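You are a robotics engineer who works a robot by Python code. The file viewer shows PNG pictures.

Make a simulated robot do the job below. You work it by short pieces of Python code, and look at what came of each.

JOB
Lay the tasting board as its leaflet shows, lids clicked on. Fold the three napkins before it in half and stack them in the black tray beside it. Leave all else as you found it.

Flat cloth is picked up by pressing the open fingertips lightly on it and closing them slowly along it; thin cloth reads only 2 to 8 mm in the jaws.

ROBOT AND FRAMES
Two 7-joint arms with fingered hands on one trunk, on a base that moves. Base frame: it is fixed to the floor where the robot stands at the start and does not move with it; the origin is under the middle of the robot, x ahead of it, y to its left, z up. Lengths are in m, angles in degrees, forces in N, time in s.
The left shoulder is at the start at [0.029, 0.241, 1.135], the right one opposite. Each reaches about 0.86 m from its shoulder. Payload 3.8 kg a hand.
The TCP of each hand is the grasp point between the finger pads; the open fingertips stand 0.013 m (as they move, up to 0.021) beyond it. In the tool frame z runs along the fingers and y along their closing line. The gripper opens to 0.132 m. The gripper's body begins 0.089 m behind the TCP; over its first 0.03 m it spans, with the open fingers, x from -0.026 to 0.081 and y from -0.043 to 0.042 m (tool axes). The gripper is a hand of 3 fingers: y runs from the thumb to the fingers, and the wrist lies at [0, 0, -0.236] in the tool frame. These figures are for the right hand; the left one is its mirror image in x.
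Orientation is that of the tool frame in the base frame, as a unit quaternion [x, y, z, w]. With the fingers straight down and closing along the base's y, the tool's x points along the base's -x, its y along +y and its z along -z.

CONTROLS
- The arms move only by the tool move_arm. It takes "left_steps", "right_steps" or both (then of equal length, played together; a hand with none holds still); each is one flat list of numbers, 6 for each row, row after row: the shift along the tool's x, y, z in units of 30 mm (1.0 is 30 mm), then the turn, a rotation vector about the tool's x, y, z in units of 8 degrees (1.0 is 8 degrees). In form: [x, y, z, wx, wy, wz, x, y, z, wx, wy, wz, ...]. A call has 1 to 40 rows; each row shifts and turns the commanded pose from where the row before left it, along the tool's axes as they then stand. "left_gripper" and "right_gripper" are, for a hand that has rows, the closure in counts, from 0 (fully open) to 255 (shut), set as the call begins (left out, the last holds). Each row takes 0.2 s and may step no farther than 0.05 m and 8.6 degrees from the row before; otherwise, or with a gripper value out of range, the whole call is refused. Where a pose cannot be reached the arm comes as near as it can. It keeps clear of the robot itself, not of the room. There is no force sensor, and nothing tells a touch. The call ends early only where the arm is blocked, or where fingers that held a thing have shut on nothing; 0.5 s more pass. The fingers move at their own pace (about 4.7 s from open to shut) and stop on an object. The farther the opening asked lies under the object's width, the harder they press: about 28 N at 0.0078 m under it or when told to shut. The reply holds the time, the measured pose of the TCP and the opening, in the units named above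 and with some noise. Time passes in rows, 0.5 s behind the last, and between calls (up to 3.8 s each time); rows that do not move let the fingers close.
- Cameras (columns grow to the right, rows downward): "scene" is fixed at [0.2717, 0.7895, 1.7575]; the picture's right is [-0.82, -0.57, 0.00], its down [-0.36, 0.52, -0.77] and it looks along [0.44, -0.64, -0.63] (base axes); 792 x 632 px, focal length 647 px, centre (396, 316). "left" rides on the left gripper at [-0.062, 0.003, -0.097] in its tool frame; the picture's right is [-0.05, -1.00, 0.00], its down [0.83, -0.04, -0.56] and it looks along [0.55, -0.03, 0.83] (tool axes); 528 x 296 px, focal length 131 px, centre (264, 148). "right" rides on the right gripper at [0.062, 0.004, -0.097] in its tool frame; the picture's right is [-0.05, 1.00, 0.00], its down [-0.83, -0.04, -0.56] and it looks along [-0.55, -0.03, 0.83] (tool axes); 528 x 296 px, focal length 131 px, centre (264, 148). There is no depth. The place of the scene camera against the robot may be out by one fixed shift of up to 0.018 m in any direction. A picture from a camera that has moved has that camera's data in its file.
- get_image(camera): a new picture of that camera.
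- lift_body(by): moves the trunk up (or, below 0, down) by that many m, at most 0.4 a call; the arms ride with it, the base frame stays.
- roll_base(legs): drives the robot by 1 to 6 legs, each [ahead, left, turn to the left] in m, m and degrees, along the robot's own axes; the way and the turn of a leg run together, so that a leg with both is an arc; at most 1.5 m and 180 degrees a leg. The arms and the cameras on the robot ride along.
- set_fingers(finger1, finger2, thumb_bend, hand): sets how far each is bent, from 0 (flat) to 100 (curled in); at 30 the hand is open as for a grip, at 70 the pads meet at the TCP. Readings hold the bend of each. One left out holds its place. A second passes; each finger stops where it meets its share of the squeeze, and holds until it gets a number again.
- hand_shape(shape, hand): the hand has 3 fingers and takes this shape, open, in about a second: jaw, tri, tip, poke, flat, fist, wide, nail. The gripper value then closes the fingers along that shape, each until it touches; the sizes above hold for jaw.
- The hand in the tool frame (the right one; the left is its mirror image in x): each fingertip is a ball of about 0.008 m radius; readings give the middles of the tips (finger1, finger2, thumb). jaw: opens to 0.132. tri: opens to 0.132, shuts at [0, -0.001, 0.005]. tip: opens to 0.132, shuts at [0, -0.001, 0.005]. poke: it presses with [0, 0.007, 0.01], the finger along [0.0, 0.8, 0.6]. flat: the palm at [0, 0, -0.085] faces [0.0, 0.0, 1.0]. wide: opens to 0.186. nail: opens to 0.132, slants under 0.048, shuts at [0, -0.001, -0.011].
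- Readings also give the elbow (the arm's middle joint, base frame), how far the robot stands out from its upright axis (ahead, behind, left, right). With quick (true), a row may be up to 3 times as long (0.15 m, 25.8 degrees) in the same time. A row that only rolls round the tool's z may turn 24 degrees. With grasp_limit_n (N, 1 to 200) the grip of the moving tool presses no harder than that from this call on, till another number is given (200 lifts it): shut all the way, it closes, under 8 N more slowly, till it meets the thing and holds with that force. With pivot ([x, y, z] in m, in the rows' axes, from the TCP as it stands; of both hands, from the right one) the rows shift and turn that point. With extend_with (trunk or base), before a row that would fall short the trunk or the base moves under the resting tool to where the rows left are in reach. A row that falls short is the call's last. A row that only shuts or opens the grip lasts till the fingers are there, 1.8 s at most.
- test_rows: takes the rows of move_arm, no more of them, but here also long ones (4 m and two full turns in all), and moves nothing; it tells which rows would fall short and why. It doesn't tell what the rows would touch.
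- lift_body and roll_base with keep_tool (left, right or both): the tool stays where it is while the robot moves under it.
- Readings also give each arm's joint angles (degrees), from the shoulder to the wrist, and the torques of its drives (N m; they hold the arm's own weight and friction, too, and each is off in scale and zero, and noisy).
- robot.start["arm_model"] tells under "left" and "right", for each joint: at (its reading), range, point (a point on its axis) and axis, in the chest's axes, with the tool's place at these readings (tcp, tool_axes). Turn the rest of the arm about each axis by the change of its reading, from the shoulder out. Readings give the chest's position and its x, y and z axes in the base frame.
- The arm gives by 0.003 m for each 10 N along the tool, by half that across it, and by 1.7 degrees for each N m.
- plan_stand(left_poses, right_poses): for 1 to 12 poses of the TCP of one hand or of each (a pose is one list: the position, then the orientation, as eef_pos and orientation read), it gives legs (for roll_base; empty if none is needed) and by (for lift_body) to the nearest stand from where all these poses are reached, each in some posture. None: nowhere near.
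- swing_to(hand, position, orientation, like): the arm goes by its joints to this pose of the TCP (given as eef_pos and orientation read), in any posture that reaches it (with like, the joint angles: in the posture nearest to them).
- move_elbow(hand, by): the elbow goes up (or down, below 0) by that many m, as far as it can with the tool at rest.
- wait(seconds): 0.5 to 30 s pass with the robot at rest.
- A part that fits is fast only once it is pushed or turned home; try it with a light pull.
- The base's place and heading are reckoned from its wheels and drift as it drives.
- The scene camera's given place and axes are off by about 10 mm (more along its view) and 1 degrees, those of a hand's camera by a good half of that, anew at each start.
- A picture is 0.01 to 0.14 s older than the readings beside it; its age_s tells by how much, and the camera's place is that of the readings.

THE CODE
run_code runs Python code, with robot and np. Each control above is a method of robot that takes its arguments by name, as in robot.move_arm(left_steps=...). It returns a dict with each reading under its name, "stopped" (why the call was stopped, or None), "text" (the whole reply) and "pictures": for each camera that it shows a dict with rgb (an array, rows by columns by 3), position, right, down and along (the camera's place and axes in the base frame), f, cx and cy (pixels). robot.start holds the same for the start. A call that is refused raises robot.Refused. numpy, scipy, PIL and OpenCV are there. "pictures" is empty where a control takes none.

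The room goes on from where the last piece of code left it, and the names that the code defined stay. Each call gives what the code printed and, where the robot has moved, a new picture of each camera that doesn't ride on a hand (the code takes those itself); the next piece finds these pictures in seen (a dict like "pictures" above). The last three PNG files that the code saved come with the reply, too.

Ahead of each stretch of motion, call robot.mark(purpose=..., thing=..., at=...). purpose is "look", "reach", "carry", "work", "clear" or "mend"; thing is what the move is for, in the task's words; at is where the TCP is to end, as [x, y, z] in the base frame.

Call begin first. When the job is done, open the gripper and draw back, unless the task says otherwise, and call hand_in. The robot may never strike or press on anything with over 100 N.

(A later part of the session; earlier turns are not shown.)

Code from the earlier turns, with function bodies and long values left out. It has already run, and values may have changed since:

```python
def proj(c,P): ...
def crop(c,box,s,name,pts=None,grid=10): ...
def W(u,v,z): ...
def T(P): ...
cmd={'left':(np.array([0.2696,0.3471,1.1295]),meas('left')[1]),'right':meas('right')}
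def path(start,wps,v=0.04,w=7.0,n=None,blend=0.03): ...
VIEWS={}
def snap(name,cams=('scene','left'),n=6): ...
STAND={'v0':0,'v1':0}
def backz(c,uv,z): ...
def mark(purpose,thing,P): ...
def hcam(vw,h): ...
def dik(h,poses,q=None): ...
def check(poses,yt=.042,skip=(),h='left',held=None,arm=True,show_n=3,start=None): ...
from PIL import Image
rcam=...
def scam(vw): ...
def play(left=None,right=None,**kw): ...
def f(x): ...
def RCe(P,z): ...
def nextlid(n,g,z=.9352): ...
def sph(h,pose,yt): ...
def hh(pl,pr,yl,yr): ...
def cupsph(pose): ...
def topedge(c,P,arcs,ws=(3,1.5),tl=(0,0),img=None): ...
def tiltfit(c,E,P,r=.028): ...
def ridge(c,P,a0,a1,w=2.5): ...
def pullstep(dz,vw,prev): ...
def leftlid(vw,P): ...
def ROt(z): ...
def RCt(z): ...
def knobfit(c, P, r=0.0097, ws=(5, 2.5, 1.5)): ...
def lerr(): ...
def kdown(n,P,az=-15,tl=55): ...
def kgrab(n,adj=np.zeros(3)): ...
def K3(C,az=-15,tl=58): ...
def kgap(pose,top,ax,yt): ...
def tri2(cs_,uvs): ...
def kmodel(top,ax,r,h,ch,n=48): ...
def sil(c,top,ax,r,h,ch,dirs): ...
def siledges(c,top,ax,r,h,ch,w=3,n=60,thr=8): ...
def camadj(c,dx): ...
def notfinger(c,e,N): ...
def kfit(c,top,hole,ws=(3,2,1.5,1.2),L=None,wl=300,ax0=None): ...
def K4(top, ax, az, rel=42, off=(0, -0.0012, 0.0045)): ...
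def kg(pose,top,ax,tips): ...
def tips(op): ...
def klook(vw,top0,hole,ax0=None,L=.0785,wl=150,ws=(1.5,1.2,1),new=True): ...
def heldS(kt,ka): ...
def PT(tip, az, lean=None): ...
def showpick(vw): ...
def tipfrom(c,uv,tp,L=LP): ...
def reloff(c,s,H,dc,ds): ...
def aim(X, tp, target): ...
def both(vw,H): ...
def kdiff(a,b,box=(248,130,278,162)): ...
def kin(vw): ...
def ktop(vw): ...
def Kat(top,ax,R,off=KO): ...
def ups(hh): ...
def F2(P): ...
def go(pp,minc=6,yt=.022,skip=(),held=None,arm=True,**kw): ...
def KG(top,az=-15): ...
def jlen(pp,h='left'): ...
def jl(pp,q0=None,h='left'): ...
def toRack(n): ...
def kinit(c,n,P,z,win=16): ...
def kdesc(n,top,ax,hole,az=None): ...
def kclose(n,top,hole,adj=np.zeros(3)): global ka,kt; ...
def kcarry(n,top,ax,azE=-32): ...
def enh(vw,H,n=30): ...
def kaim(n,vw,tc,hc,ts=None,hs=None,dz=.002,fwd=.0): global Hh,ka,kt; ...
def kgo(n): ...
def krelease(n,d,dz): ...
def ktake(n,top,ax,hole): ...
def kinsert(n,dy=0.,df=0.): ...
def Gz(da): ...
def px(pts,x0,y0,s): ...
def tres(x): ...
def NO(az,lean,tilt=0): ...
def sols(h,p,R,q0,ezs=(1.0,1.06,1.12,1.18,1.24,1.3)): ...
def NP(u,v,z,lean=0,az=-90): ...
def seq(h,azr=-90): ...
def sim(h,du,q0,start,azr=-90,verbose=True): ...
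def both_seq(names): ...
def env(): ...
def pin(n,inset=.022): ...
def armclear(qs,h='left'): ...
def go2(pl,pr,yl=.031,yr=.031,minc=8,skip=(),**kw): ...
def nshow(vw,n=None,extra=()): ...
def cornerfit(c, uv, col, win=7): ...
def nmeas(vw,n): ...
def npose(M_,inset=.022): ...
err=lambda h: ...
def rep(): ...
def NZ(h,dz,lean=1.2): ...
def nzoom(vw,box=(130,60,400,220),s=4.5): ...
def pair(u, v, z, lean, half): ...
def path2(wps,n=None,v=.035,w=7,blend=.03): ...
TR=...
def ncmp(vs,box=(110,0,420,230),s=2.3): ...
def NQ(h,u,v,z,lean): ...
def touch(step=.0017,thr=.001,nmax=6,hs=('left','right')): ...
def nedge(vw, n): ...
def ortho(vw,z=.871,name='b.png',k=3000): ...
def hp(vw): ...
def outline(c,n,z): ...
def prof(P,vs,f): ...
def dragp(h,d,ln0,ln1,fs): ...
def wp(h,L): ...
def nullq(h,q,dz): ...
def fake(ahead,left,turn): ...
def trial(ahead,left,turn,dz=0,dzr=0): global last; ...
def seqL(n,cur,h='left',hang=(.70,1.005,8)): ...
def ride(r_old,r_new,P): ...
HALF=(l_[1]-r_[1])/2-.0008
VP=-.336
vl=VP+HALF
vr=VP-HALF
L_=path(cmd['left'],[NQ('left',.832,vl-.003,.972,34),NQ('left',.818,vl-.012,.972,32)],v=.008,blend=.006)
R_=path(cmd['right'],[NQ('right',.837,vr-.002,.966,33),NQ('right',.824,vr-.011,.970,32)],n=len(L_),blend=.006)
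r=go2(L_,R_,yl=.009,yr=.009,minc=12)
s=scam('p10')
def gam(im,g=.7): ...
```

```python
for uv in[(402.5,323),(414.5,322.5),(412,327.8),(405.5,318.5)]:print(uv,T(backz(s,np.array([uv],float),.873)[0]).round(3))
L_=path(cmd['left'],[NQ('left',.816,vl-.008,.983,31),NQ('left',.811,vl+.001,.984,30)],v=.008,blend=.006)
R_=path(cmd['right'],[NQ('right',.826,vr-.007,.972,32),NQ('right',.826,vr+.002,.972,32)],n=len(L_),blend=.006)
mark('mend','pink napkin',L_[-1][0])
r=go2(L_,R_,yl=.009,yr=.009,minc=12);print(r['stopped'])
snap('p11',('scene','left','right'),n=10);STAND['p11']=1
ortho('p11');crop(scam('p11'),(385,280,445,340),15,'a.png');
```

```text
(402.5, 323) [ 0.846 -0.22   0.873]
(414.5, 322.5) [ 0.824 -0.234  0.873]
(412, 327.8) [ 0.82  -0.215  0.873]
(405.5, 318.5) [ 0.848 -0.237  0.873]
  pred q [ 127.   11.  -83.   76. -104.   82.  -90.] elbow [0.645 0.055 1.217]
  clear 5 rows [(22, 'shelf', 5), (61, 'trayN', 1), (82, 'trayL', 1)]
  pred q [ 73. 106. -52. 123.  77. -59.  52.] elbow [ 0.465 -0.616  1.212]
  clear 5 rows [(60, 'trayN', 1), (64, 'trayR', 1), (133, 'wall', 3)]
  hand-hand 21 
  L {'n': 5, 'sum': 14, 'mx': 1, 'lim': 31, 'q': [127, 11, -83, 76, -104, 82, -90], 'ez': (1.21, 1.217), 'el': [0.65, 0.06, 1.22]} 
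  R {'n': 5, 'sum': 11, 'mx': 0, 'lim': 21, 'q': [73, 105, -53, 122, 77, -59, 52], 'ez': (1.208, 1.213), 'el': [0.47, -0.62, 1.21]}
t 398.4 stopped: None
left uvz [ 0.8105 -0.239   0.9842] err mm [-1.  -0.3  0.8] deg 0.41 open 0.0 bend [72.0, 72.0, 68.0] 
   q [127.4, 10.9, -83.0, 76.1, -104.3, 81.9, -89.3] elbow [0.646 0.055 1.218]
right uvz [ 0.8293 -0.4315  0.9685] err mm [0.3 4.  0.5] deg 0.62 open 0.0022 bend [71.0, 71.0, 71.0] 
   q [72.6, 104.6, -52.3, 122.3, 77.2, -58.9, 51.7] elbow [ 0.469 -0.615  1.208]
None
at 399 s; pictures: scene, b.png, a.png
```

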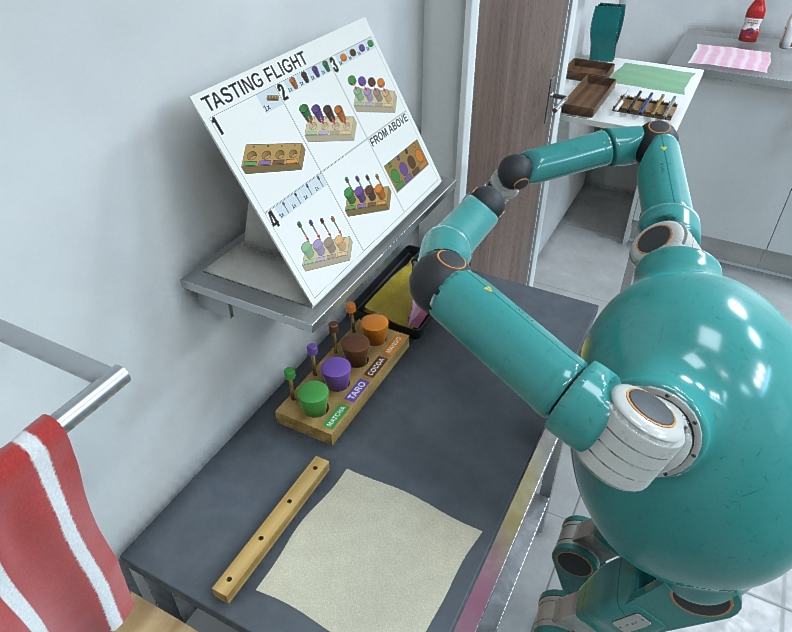

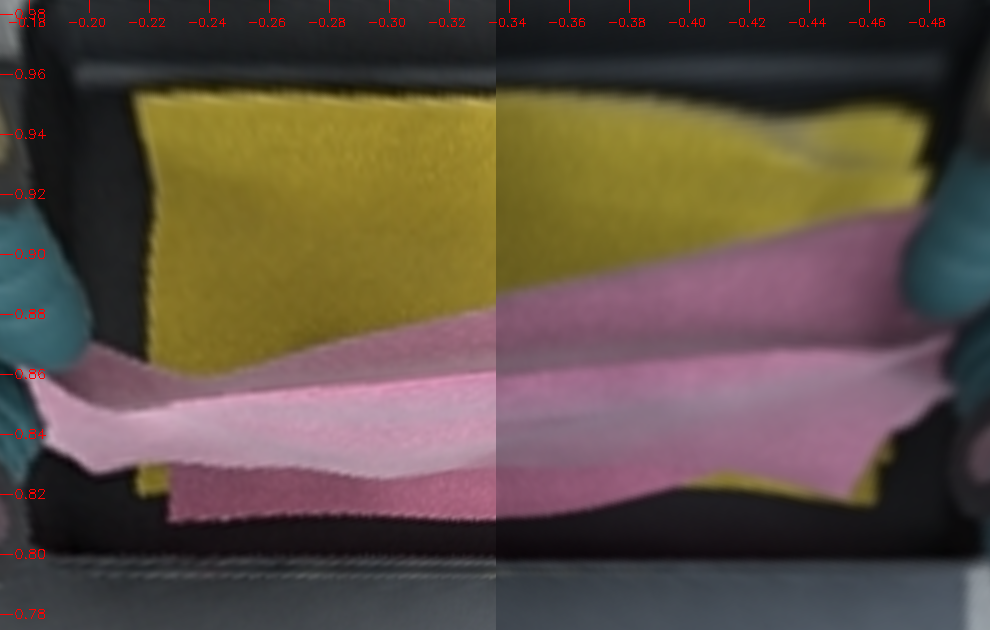

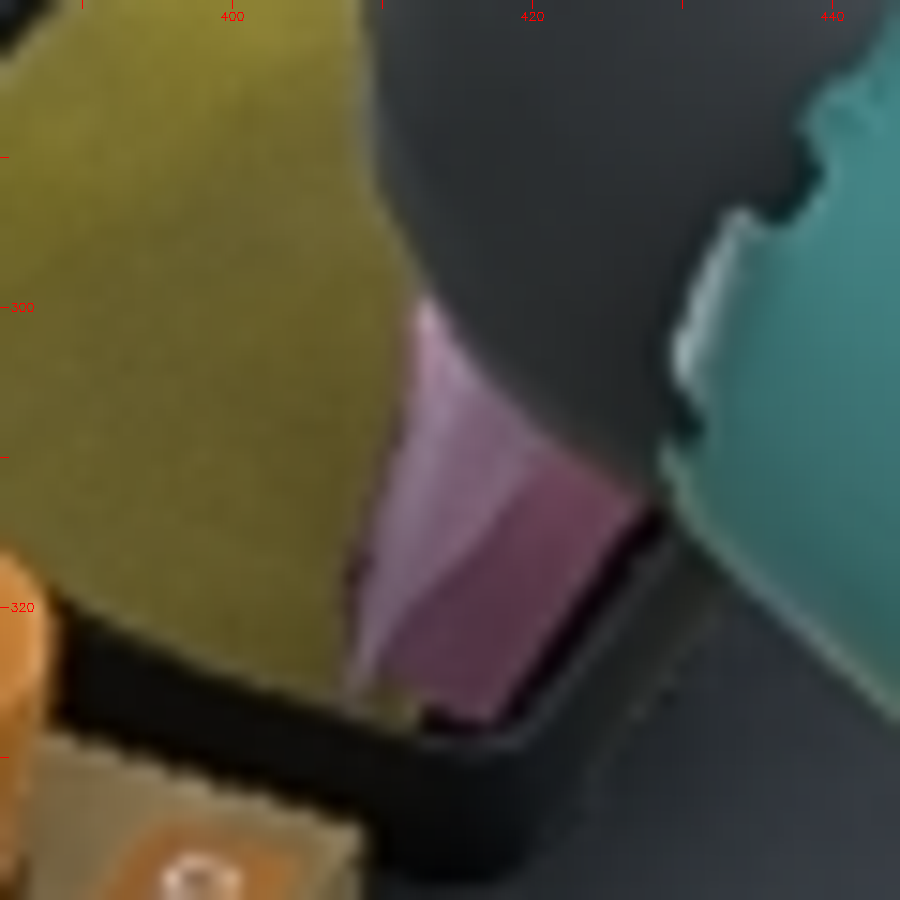

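```python
c=hcam('p11','left');s=scam('p11')
for P,uv in(((.8265,-.202),(407.7,326.4)),((.811,-.226),(417,327.8)),((.820,-.2155),(412,328.2))):
    X,e=tri2([c,s],[proj(c,W(*P,.871)),np.array(uv)])[:2];print(T(X).round(4),e)
Image.fromarray(np.hstack([gam(crop(VIEWS['p11']['left'],(255,60,335,175),9,'a.png',grid=10)),gam(crop(VIEWS['p11']['right'],(195,60,275,175),9,'a.png',grid=10))])).save('a.png')
for u_,z_,ln in((.868,.908,40),(.868,.908,32),(.872,.912,36)):
    a,b=pair(u_,VP,z_,ln,HALF)
    for y_ in(.009,.018):check([a],yt=(y_,)*3,start=a,arm=False,show_n=3)
```

```text
[ 0.8252 -0.2063  0.8802] [array([-1.,  0.]), array([0.6, 0.4])]
[ 0.8125 -0.2247  0.8684] [array([-0.5,  0. ]), array([0.3, 0.2])]
[ 0.8204 -0.2155  0.8712] [array([-0.3,  0. ]), array([0.2, 0.1])]
  clear 1 rows [(11, 'trayN', 1), (30, 'trayL', 1), (58, 'board', 1)]
  clear 1 rows [(9, 'trayN', 1), (33, 'trayL', 1), (59, 'board', 1)]
  clear 1 rows [(20, 'trayN', 1), (30, 'trayL', 1), (57, 'board', 1)]
  clear 1 rows [(17, 'trayN', 1), (32, 'trayL', 1), (58, 'board', 1)]
  clear 1 rows [(21, 'trayN', 1), (32, 'trayL', 1), (58, 'board', 1)]
  clear 1 rows [(18, 'trayN', 1), (34, 'trayL', 1), (60, 'board', 1)]
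at 399 s; pictures: a.png
```

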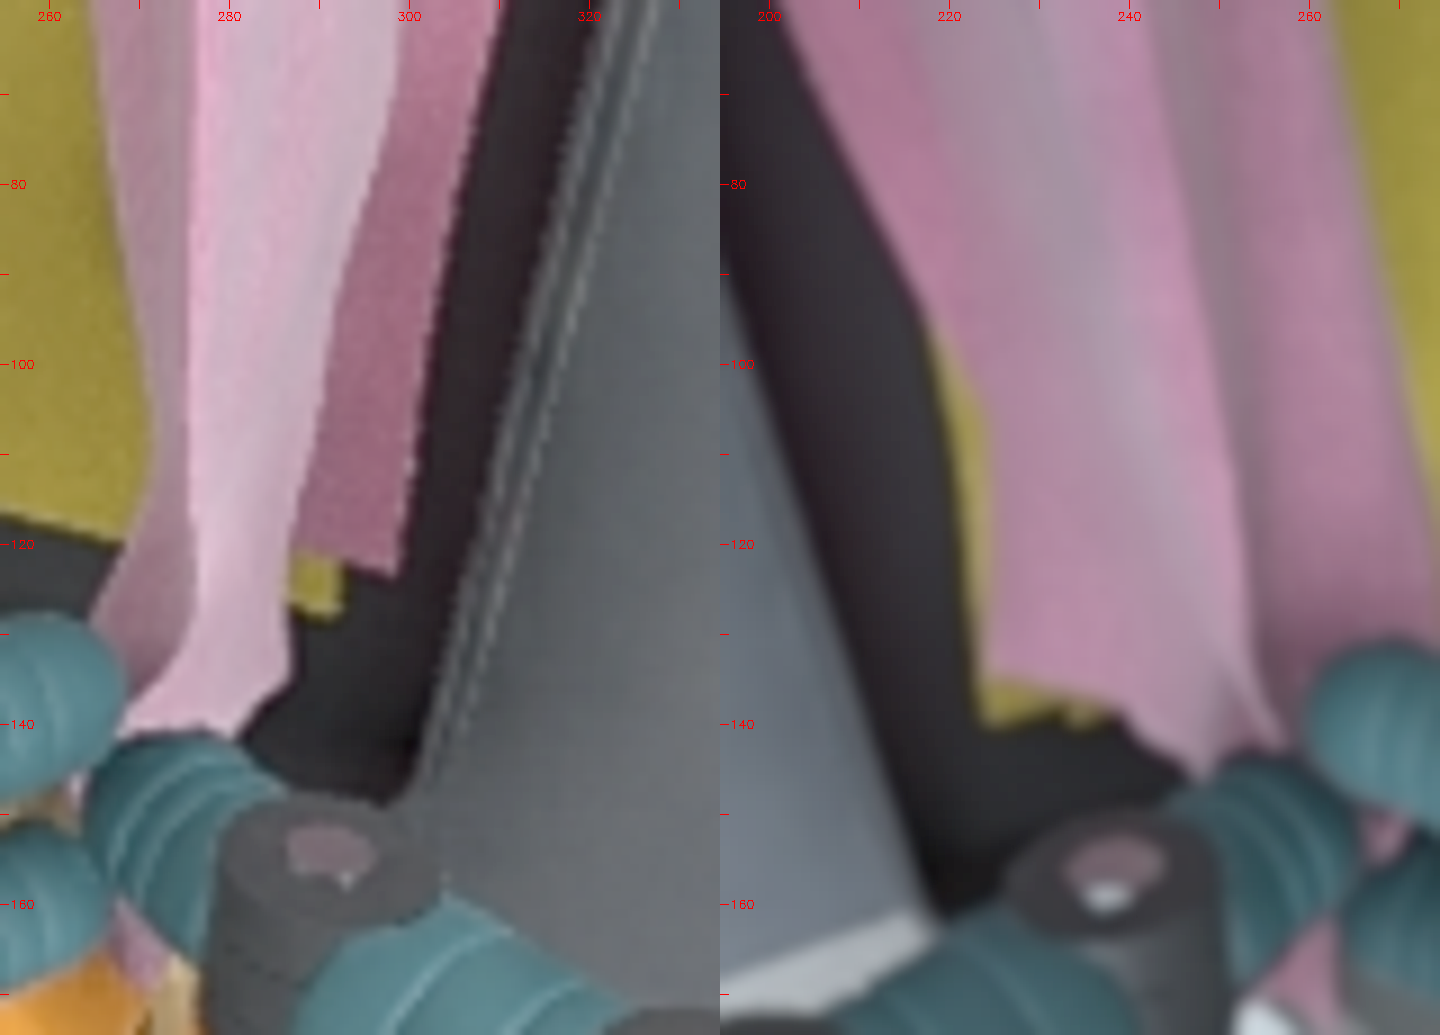

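```python
L_=path(cmd['left'],[NQ('left',.805,vl+.001,.9805,29),NQ('left',.795,vl+.001,.979,28)],n=3,blend=.004)
R_=path(cmd['right'],[NQ('right',.821,vr+.003,.968,31)],n=3)
mark('mend','pink napkin',L_[-1][0])
r=go2(L_,R_,yl=.009,yr=.009,minc=12);print(r['stopped'])
snap('p12',('scene','left','right'),n=10);STAND['p12']=1
ortho('p12');crop(scam('p12'),(385,280,445,340),15,'a.png');
```

```text
pred q [ 127.   11.  -82.   78. -103.   83.  -88.] elbow [0.646 0.056 1.216]
  clear 3 rows [(24, 'shelf', 1), (65, 'trayN', 3), (79, 'trayL', 3)]
  pred q [ 73. 106. -52. 124.  78. -60.  52.] elbow [ 0.465 -0.616  1.212]
  clear 3 rows [(57, 'trayN', 3), (69, 'trayR', 3), (134, 'wall', 1)]
  hand-hand 24 
  L {'n': 3, 'sum': 6, 'mx': 0, 'lim': 32, 'q': [127, 11, -82, 78, -103, 83, -88], 'ez': (1.216, 1.216), 'el': [0.65, 0.06, 1.22]} 
  R {'n': 3, 'sum': 2, 'mx': 0, 'lim': 21, 'q': [72, 105, -53, 123, 77, -60, 52], 'ez': (1.208, 1.208), 'el': [0.47, -0.62, 1.21]}
t 399.6 stopped: None
left uvz [ 0.7953 -0.2392  0.9797] err mm [-0.2 -0.6  1.3] deg 0.42 open 0.0 bend [72.0, 72.0, 68.0] 
   q [127.2, 11.0, -82.4, 77.9, -102.8, 82.8, -88.1] elbow [0.646 0.057 1.217]
right uvz [ 0.8249 -0.431   0.9643] err mm [0.9 3.4 0.3] deg 0.25 open 0.0022 bend [71.0, 71.0, 71.0] 
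   q [72.4, 104.4, -52.4, 122.7, 77.2, -59.9, 52.1] elbow [ 0.47  -0.615  1.207]
None
at 400 s; pictures: scene, b.png, a.png
```

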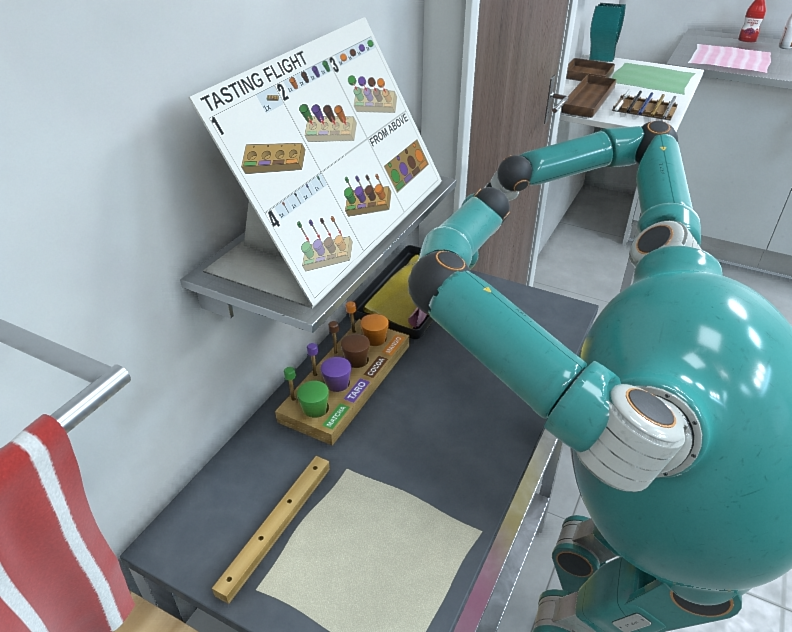

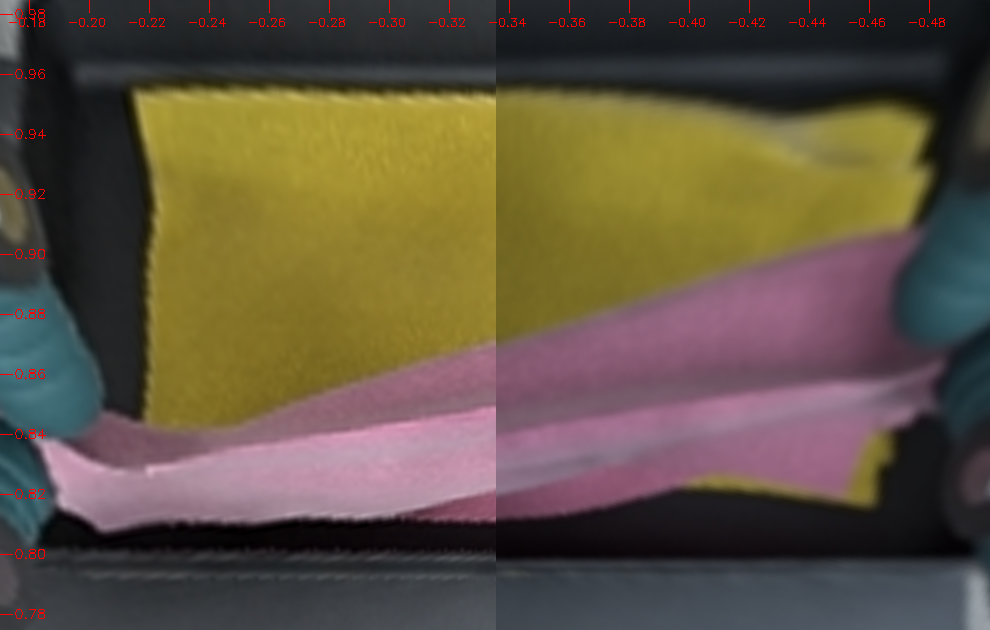

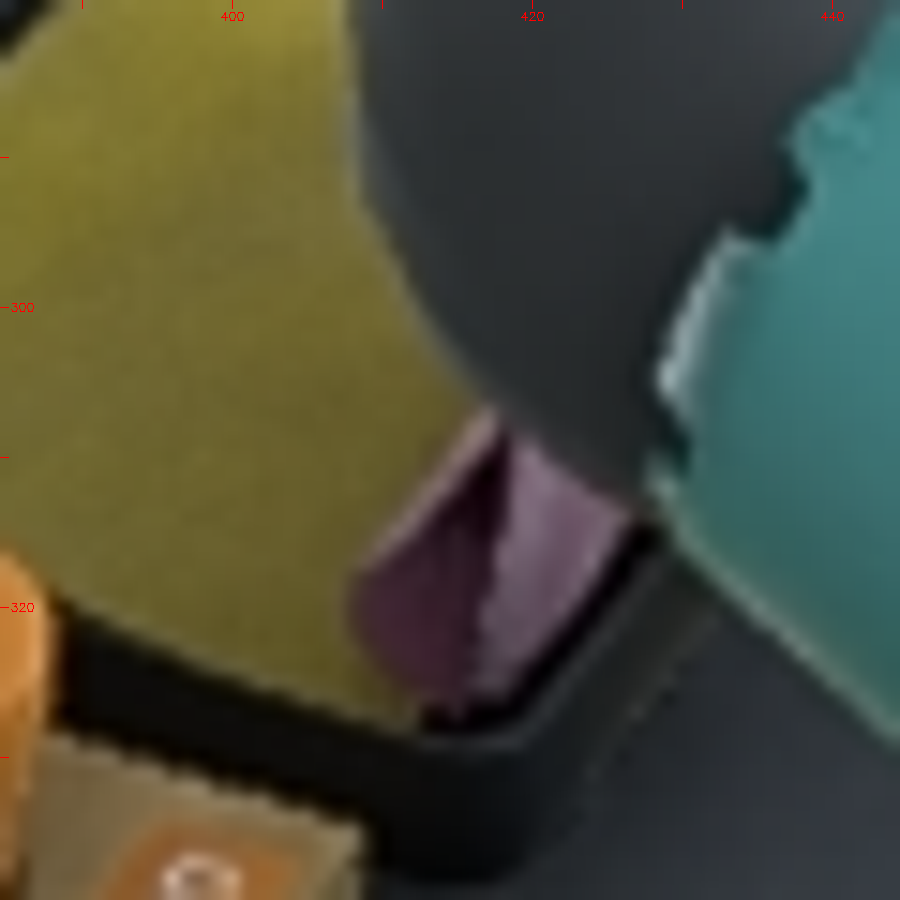

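```python
Lw=[(.803,.976,28.5),(.815,.971,29.5),(.830,.962,31),(.848,.948,34),(.865,.930,37),(.877,.913,40)]
Rw=[(.826,.966,31.5),(.834,.962,32),(.845,.955,33),(.860,.943,35),(.875,.927,37.5),(.885,.912,40)]
L_=path(cmd['left'],[NQ('left',u,vl+.001,z,ln) for u,z,ln in Lw],n=9,blend=.006)
R_=path(cmd['right'],[NQ('right',u,vr+.002,z,ln) for u,z,ln in Rw],n=9,blend=.006)
mark('carry','pink napkin',L_[-1][0])
r=go2(L_,R_,yl=.009,yr=.009,minc=10);print(r['stopped'])
snap('p13',('scene','left','right'),n=8);STAND['p13']=1
ortho('p13');nshow('p13',extra=TR)
```

```text
pred q [ 121.    6.  -92.   67. -118.   72.  -87.] elbow [0.648 0.04  1.168]
  clear 9 rows [(19, 'trayN', 9), (21, 'shelf', 3), (32, 'trayL', 9)]
  pred q [ 67.  96. -56. 116.  57. -50.  60.] elbow [ 0.502 -0.612  1.164]
  clear 9 rows [(22, 'trayN', 9), (29, 'trayR', 9), (58, 'trayF', 9)]
  hand-hand 22 
  L {'n': 9, 'sum': 64, 'mx': 2, 'lim': 28, 'q': [121, 6, -92, 67, -118, 72, -87], 'ez': (1.168, 1.214), 'el': [0.65, 0.04, 1.17]} 
  R {'n': 9, 'sum': 65, 'mx': 3, 'lim': 21, 'q': [66, 95, -56, 115, 57, -50, 60], 'ez': (1.161, 1.206), 'el': [0.5, -0.61, 1.16]}
t 402.0 stopped: None
left uvz [ 0.8764 -0.2385  0.9133] err mm [-1.1  0.1  0.9] deg 0.29 open 0.0 bend [72.0, 72.0, 68.0] 
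   q [121.1, 5.9, -92.5, 67.9, -118.1, 71.7, -86.4] elbow [0.648 0.04  1.17 ]
right uvz [ 0.8883 -0.4316  0.9081] err mm [0.3 3.9 0.1] deg 0.50 open 0.0022 bend [71.0, 71.0, 71.0] 
   q [66.0, 94.2, -55.0, 115.1, 57.0, -50.6, 59.6] elbow [ 0.506 -0.61   1.158]
None
at 402 s; pictures: scene, b.png, a.png
```

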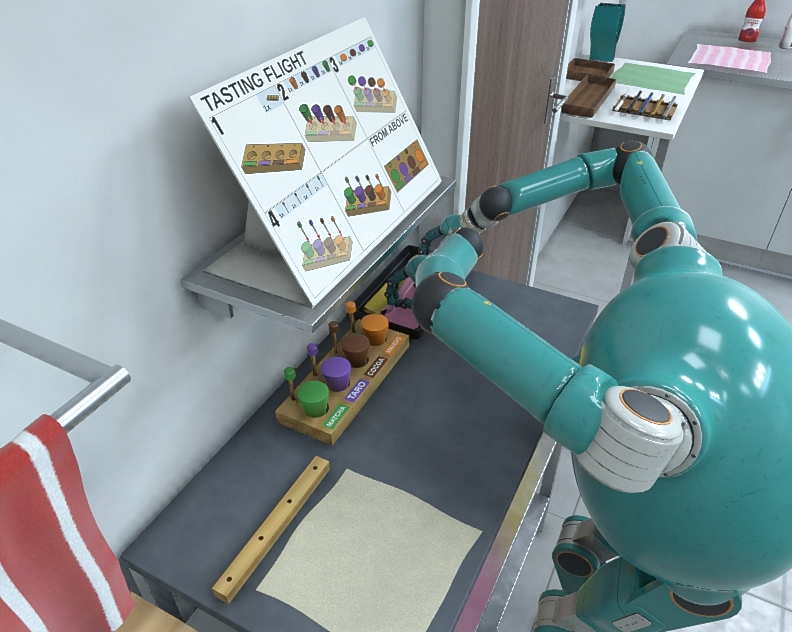

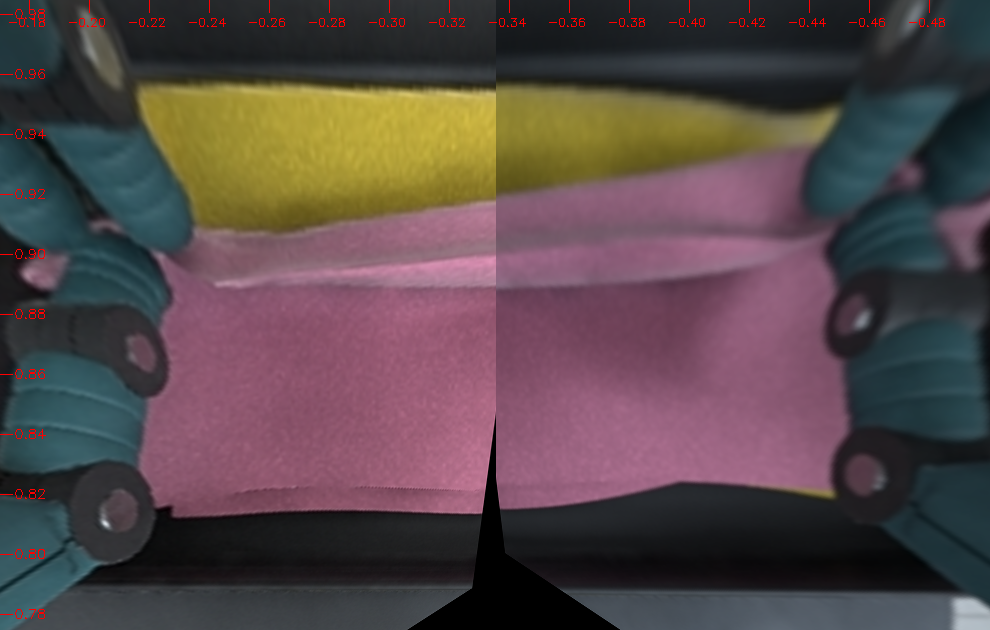

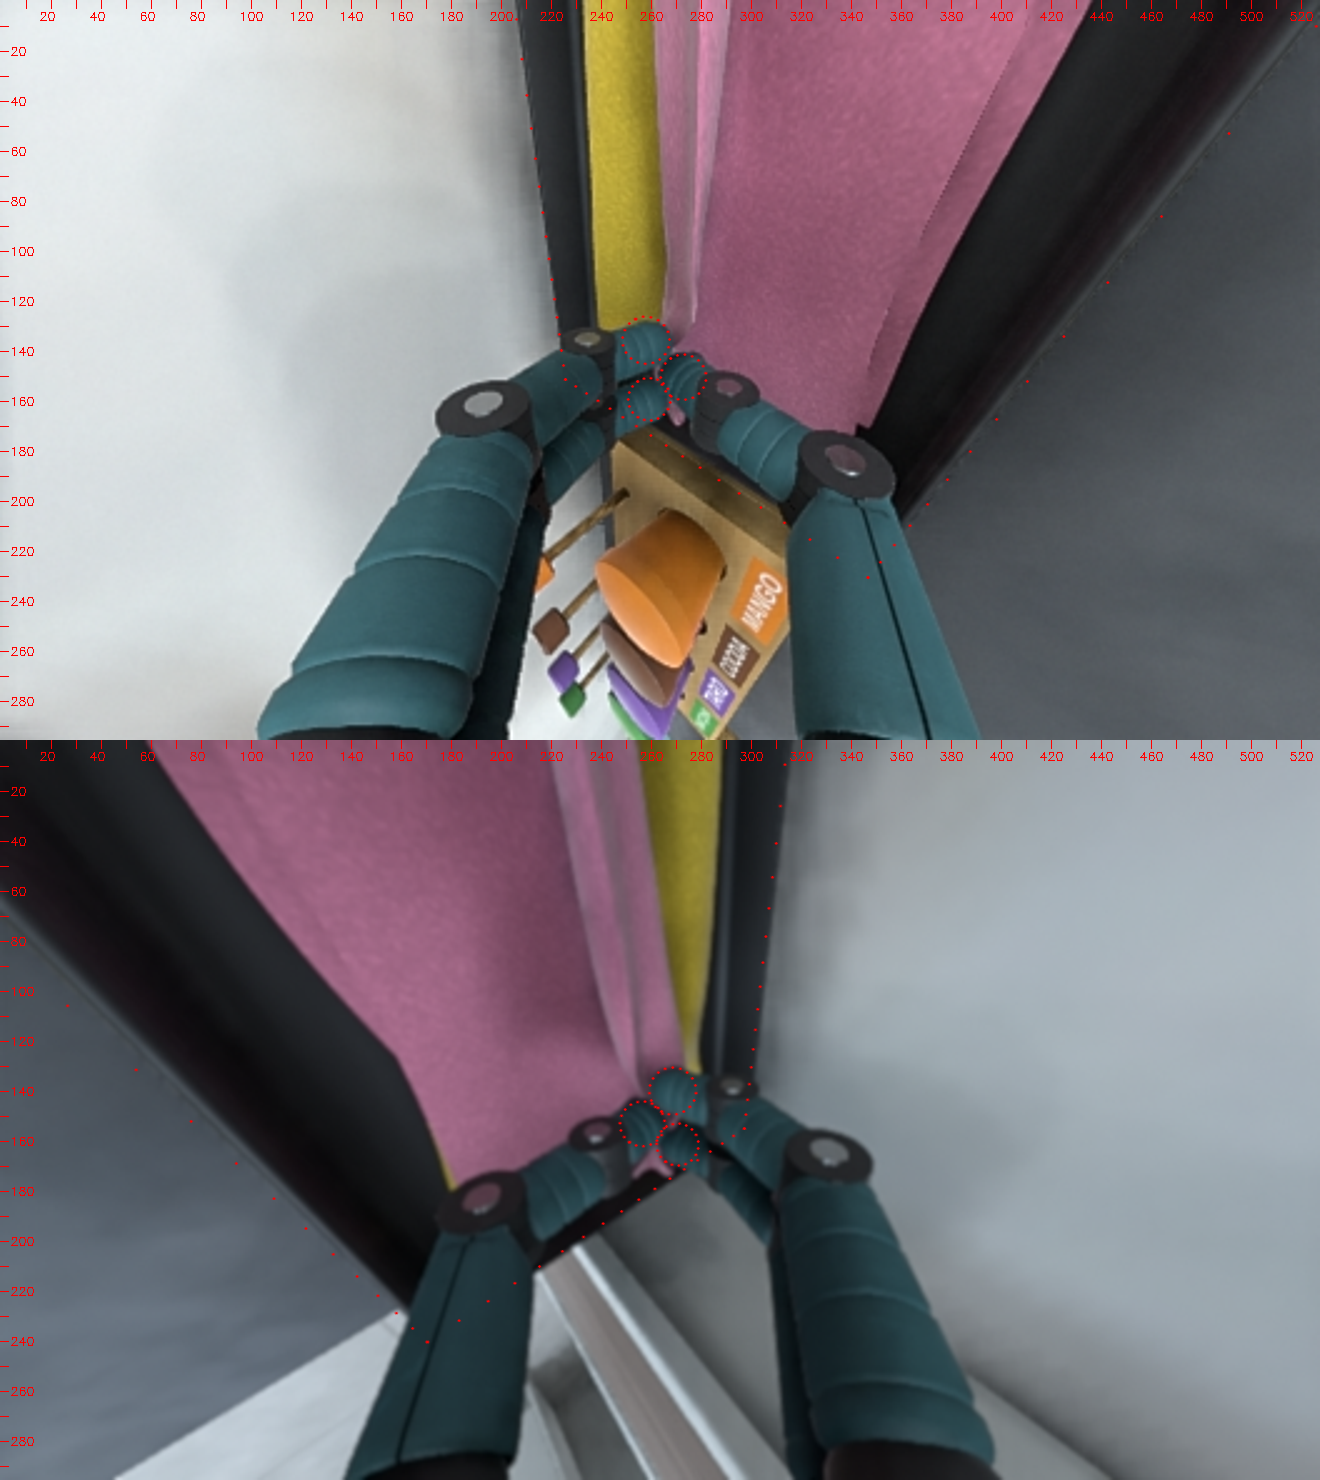

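```python
Lw=[(.881,.911,40),(.885,.912,40),(.887,.918,39.5),(.886,.929,38.5),(.880,.941,37),(.868,.951,36),(.856,.955,35)]
Rw=[(.888,.911,40),(.891,.912,40),(.893,.918,39.5),(.892,.929,38.5),(.885,.941,37),(.871,.951,36),(.858,.955,35)]
L_=[NQ('left',u,vl+.001,z,ln) for u,z,ln in Lw];R_=[NQ('right',u,vr+.002,z,ln) for u,z,ln in Rw]
mark('clear','pink napkin',L_[-1][0])
r=go2(L_[:2]+L_[1:2],R_[:2]+R_[1:2],yl=.018,yr=.018,minc=10,lg=220,rg=220);print(r['stopped'])
snap('p14',('left','right'),n=4);STAND['p14']=1
r=go2(L_[2:],R_[2:],yl=.018,yr=.018,minc=10);print(r['stopped'])
snap('p15',('scene','left','right'),n=8);STAND['p15']=1
A=ortho('p14');B=ortho('p15');Image.fromarray(np.vstack([A,B])).save('b.png');nshow('p15',extra=TR)
```

```text
pred q [ 121.    5.  -92.   65. -118.   71.  -89.] elbow [0.647 0.038 1.166]
  clear 3 rows [(16, 'trayN', 1), (33, 'trayL', 1), (52, 'trayF', 2)]
  pred q [ 66.  95. -55. 115.  57. -51.  59.] elbow [ 0.506 -0.611  1.16 ]
  clear 3 rows [(19, 'trayN', 1), (31, 'trayR', 1), (48, 'trayF', 2)]
  hand-hand 22 
  L {'n': 3, 'sum': 7, 'mx': 1, 'lim': 28, 'q': [121, 5, -92, 65, -118, 71, -89], 'ez': (1.166, 1.166), 'el': [0.65, 0.04, 1.17]} 
  R {'n': 3, 'sum': 4, 'mx': 0, 'lim': 28, 'q': [66, 94, -55, 114, 57, -50, 59], 'ez': (1.157, 1.158), 'el': [0.51, -0.61, 1.16]}
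t 403.0 stopped: None
left uvz [ 0.885  -0.2385  0.912 ] err mm [-0.5  0.2  0.6] deg 0.40 open 0.02 bend [64.0, 65.0, 64.0] 
   q [120.8, 5.3, -92.6, 65.5, -117.8, 70.9, -88.1] elbow [0.647 0.038 1.167]
right uvz [ 0.8947 -0.4326  0.9079] err mm [ 0.7  2.9 -0.1] deg 0.41 open 0.0185 bend [64.0, 64.0, 64.0] 
   q [66.4, 93.3, -55.0, 113.7, 57.4, -50.9, 58.6] elbow [ 0.51  -0.61   1.155]
None
  pred q [ 125.    8.  -87.   69. -110.   76.  -91.] elbow [0.647 0.047 1.195]
  clear 5 rows [(23, 'trayN', 1), (26, 'shelf', 5), (36, 'trayL', 1)]
  pred q [ 71. 101. -53. 119.  71. -57.  53.] elbow [ 0.486 -0.614  1.191]
  clear 5 rows [(26, 'trayN', 1), (34, 'trayR', 1), (48, 'trayF', 1)]
  hand-hand 22 
  L {'n': 5, 'sum': 38, 'mx': 2, 'lim': 28, 'q': [125, 8, -87, 69, -110, 76, -91], 'ez': (1.169, 1.195), 'el': [0.65, 0.05, 1.2]} 
  R {'n': 5, 'sum': 43, 'mx': 3, 'lim': 25, 'q': [71, 100, -53, 118, 70, -57, 53], 'ez': (1.158, 1.188), 'el': [0.49, -0.61, 1.19]}
t 404.5 stopped: None
left uvz [ 0.8559 -0.2383  0.9557] err mm [-0.6  0.4  1.3] deg 0.48 open 0.0195 bend [65.0, 65.0, 64.0] 
   q [125.7, 9.1, -87.2, 70.7, -110.2, 76.6, -90.5] elbow [0.649 0.049 1.194]
right uvz [ 0.861  -0.4326  0.9516] err mm [0.  2.9 0.6] deg 0.12 open 0.0175 bend [65.0, 64.0, 65.0] 
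   q [74.6, 100.6, -55.8, 118.6, 71.0, -57.0, 53.5] elbow [ 0.491 -0.613  1.188]
None
at 404 s; pictures: scene, b.png, a.png
```

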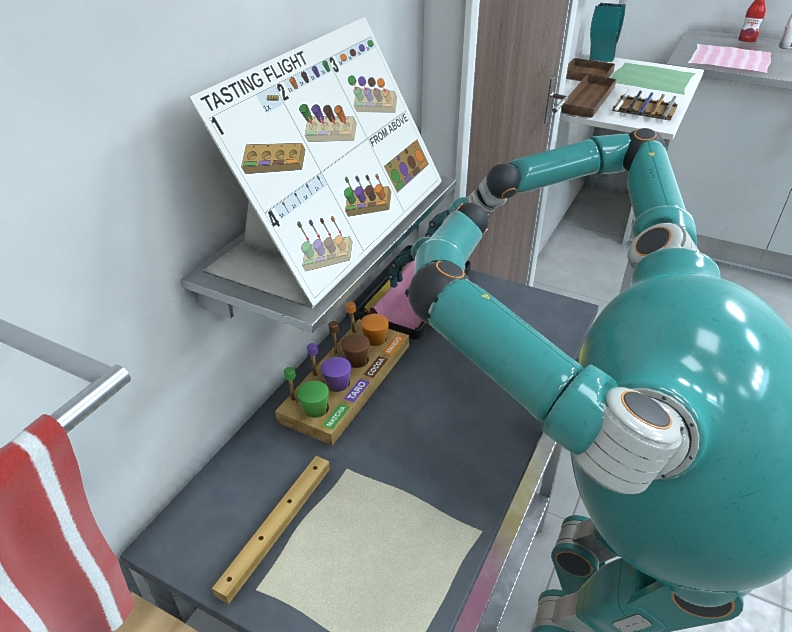

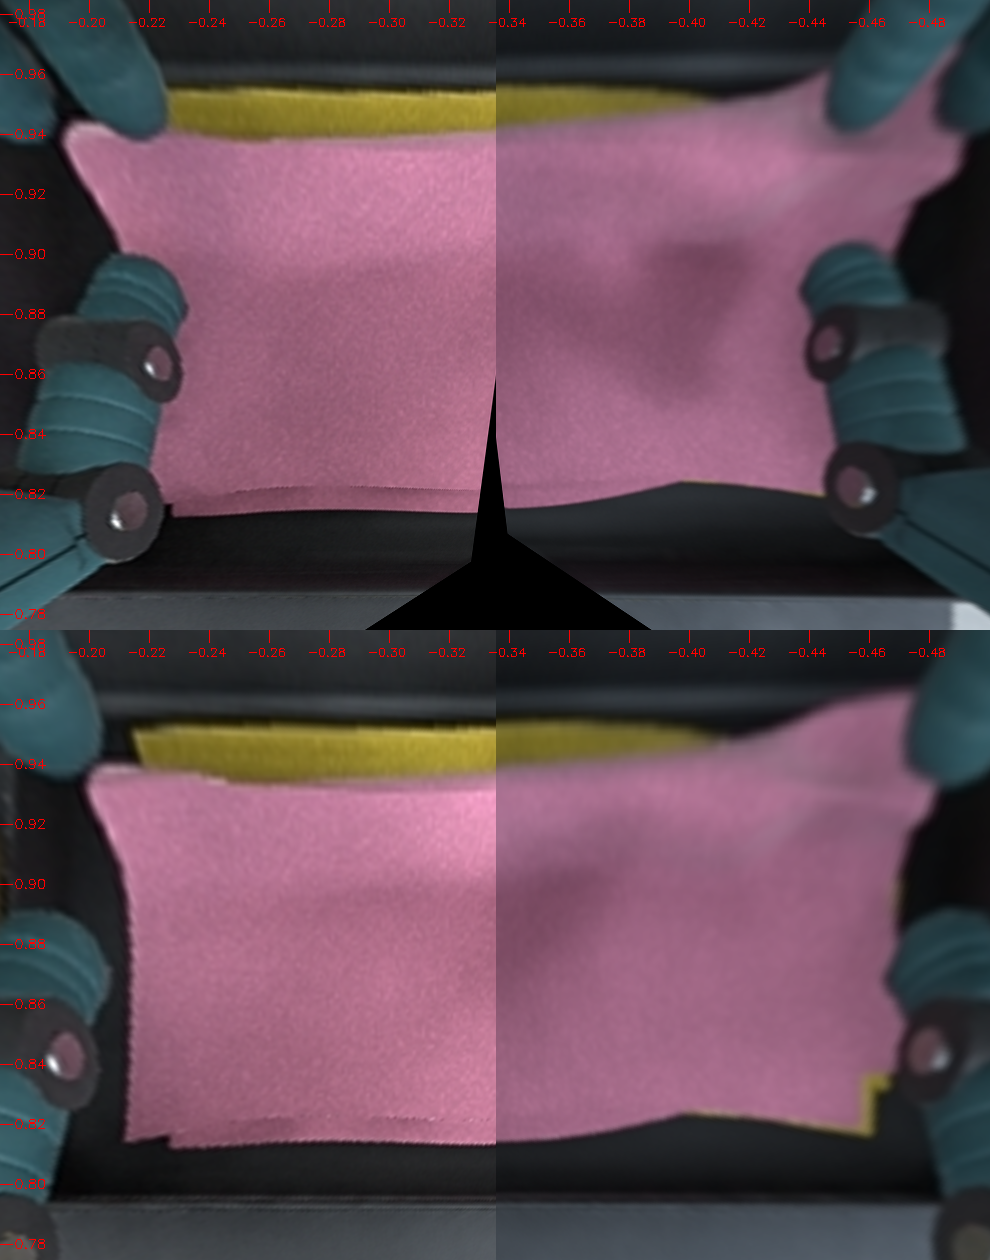

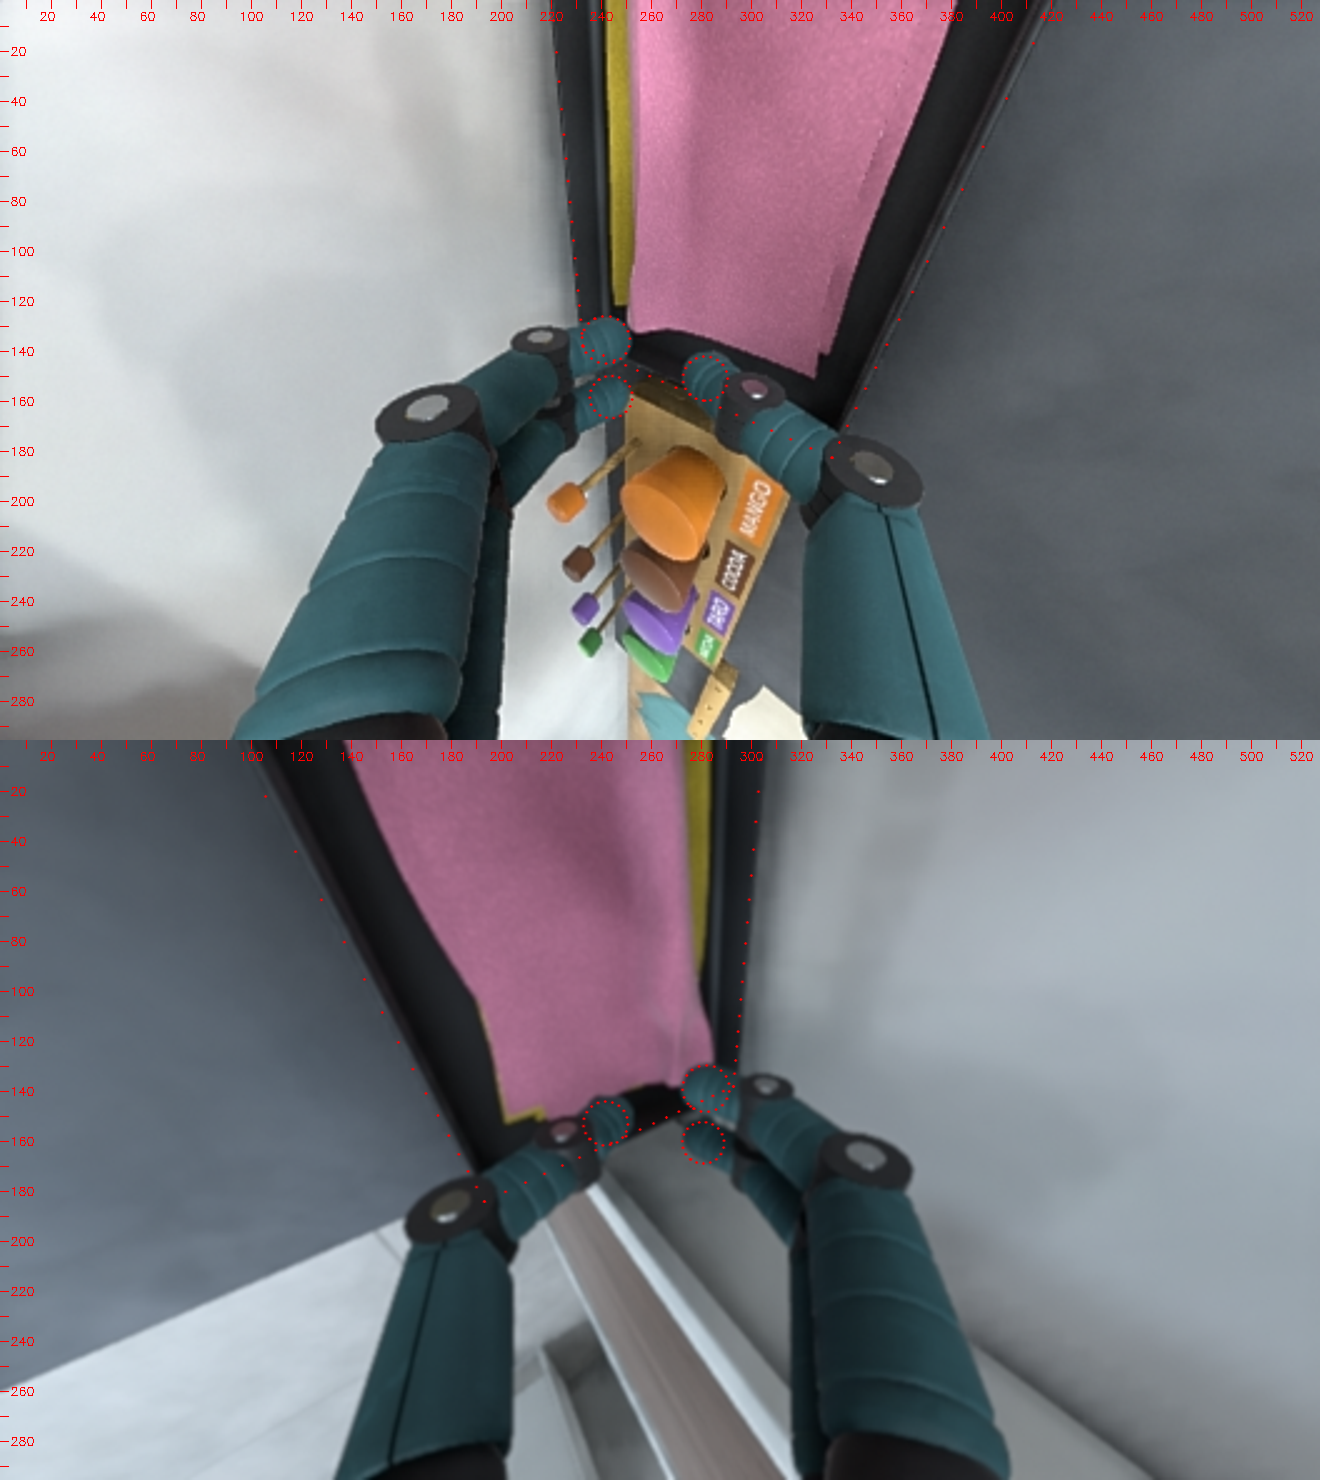

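```python
a,b=pin('cream',.0265);print(a,b,np.linalg.norm(a-b))
def two(u,v,z,ln,hf=.1): return NQ('left',u,v+hf,z,ln),NQ('right',u,v-hf,z,ln)
K=[two(.78,-.33,.952,25),two(.725,-.26,.948,11),two(.69,-.15,.945,4),two(.645,.20,.935,1)]
pl=path(cmd['left'],[k[0] for k in K]+[NQ('left',a[0],a[1],.915,.6)],v=.042)
pr=path(cmd['right'],[k[1] for k in K]+[NQ('right',b[0],b[1],.915,.6)],n=len(pl))
go2(pl,pr,.026,.026,dry=True)
r=play(pl,pr,test=True)
for (q,J),p_ in zip(dik('right',pr),pr):print(T(p_[0]).round(3),q.round(0),T(J[3]).round(3))
```

```text
[0.6327 0.3944] [0.63   0.1981] 0.1962738754863814
  pred q [  91.  114.  -80.  118.  -77.   74. -160.] elbow [0.351 0.467 1.226]
  clear 19 rows [(27, 'shelf', 1), (31, 'trayN', 2), (50, 'trayL', 4)]
  pred q [118.  -7. -68.  62.  86. -94.  96.] elbow [ 0.629 -0.104  1.134]
  clear 19 rows [(32, 'trayN', 2), (43, 'shelf', 14), (51, 'trayR', 1)]
  hand-hand 23 
  L {'n': 19, 'sum': 369, 'mx': 8, 'lim': 12, 'q': [91, 114, -80, 118, -77, 74, -160], 'ez': (1.192, 1.226), 'el': [0.35, 0.47, 1.23]} 
  R {'n': 19, 'sum': 411, 'mx': 9, 'lim': 11, 'q': [117, -6, -68, 61, 86, -94, 96], 'ez': (1.126, 1.212), 'el': [0.63, -0.1, 1.13]}
19 rows: every row is in reach
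left fingertips at the last pose, as now bent (base frame): [[0.606, 0.452, 0.909], [0.603, 0.475, 0.909], [0.569, 0.46, 0.91]]
right fingertips at the last pose, as now bent (base frame): [[0.623, 0.278, 0.91], [0.626, 0.254, 0.91], [0.59, 0.262, 0.911]]
[ 0.842 -0.435  0.95 ] [ 74. 103. -56. 121.  74. -58.  53.] [ 0.48  -0.614  1.197]
[ 0.807 -0.435  0.949] [ 74. 107. -56. 125.  79. -60.  52.] [ 0.464 -0.616  1.209]
[ 0.772 -0.419  0.947] [ 76. 107. -55. 128.  85. -66.  53.] [ 0.462 -0.616  1.212]
[ 0.746 -0.387  0.945] [ 79. 102. -53. 130.  89. -75.  57.] [ 0.486 -0.611  1.199]
[ 0.725 -0.352  0.944] [ 82.  95. -52. 131.  92. -83.  63.] [ 0.518 -0.602  1.184]
[ 0.711 -0.312  0.943] [ 85.  87. -52. 133.  93. -88.  71.] [ 0.555 -0.584  1.167]
[ 0.699 -0.272  0.941] [ 88.  79. -54. 133.  93. -93.  79.] [ 0.592 -0.558  1.153]
[ 0.69  -0.232  0.94 ] [ 92.  71. -55. 132.  94. -96.  86.] [ 0.626 -0.525  1.142]
[ 0.685 -0.19   0.939] [ 95.  62. -57. 130.  93. -97.  92.] [ 0.655 -0.486  1.134]
[ 0.679 -0.149  0.938] [ 98.  54. -60. 126.  92. -99.  97.] [ 0.677 -0.444  1.129]
[ 0.674 -0.107  0.937] [100.  46. -61. 122.  91. -99. 101.] [ 0.692 -0.401  1.127]
[ 0.669 -0.066  0.936] [103.  39. -63. 117.  90. -99. 104.] [ 0.702 -0.358  1.126]
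[ 0.663 -0.024  0.934] [105.  32. -65. 111.  89. -99. 105.] [ 0.705 -0.316  1.126]
[0.658 0.017 0.933] [107.  25. -66. 104.  89. -99. 105.] [ 0.703 -0.274  1.128]
[0.653 0.059 0.932] [110.  18. -66.  96.  88. -98. 105.] [ 0.695 -0.234  1.13 ]
[0.647 0.1   0.929] [112.  11. -67.  87.  87. -97. 103.] [ 0.683 -0.194  1.131]
[0.641 0.141 0.922] [114.   4. -68.  78.  87. -96. 101.] [ 0.665 -0.156  1.131]
[0.636 0.175 0.915] [116.  -3. -68.  68.  86. -94.  98.] [ 0.644 -0.123  1.131]
[0.633 0.194 0.911] [117.  -6. -68.  61.  86. -94.  96.] [ 0.63  -0.105  1.131]
at 404 s; pictures: scene
```

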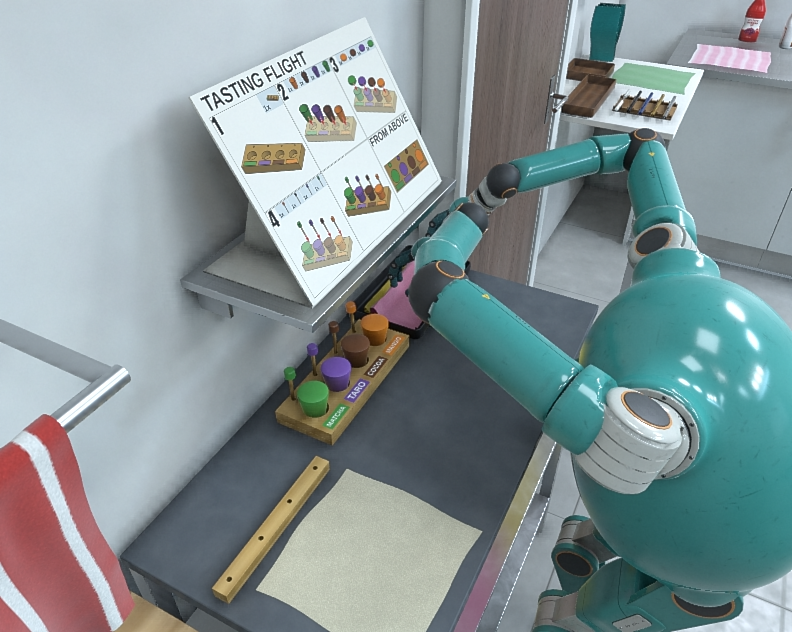

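```python
mark('reach','cream napkin',pl[-1][0])
r=go2(pl,pr,.026,.026,minc=15,lg=186,rg=186);print(r['stopped'])
snap('c1',('scene','left','right'),n=8);STAND['c1']=1
M_=nmeas('c1','cream');PN=npose(M_,.0265);print({h:T(PN[h]).round(4) for h in PN},np.linalg.norm(PN['left']-PN['right']))
nshow('c1','cream');crop(VIEWS['c1']['scene'],(340,230,490,350),7,'b.png',grid=20);
```

```text
pred q [  91.  114.  -80.  118.  -77.   74. -160.] elbow [0.351 0.467 1.226]
  clear 19 rows [(27, 'shelf', 1), (31, 'trayN', 2), (50, 'trayL', 4)]
  pred q [118.  -7. -68.  62.  86. -94.  96.] elbow [ 0.629 -0.104  1.134]
  clear 19 rows [(32, 'trayN', 2), (43, 'shelf', 14), (51, 'trayR', 1)]
  hand-hand 23 
  L {'n': 19, 'sum': 369, 'mx': 8, 'lim': 12, 'q': [91, 114, -80, 118, -77, 74, -160], 'ez': (1.192, 1.226), 'el': [0.35, 0.47, 1.23]} 
  R {'n': 19, 'sum': 411, 'mx': 9, 'lim': 11, 'q': [117, -6, -68, 61, 86, -94, 96], 'ez': (1.126, 1.212), 'el': [0.63, -0.1, 1.13]}
t 408.8 stopped: None
left uvz [0.6342 0.3948 0.9132] err mm [ 0.9  1.  -1.2] deg 0.49 open 0.037 bend [59.0, 59.0, 59.0] 
   q [86.0, 114.0, -76.7, 118.0, -77.5, 72.0, -159.9] elbow [0.351 0.466 1.23 ]
right uvz [0.6329 0.1963 0.915 ] err mm [-0.1  2.7  4. ] deg 0.40 open 0.035 bend [59.0, 59.0, 59.0] 
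   q [116.9, -6.9, -68.4, 60.6, 86.0, -92.9, 95.2] elbow [ 0.627 -0.103  1.136]
None
left [[164.1, 136.1], [359.5, 151.4]] corners(told) [[0.7571, 0.414, 0.8631], [0.5047, 0.4222, 0.8631]] mid [0.6309 0.4181 0.8631]
right [[359.2, 143.6], [169.5, 148.2]] corners(told) [[0.76, 0.1654, 0.8629], [0.5082, 0.1743, 0.8629]] mid [0.6341 0.1699 0.8629]
{'left': array([0.6309, 0.3916, 0.8631]), 'right': array([0.6341, 0.1964, 0.8629])} 0.1953023406552948
at 409 s; pictures: scene, a.png, b.png
```

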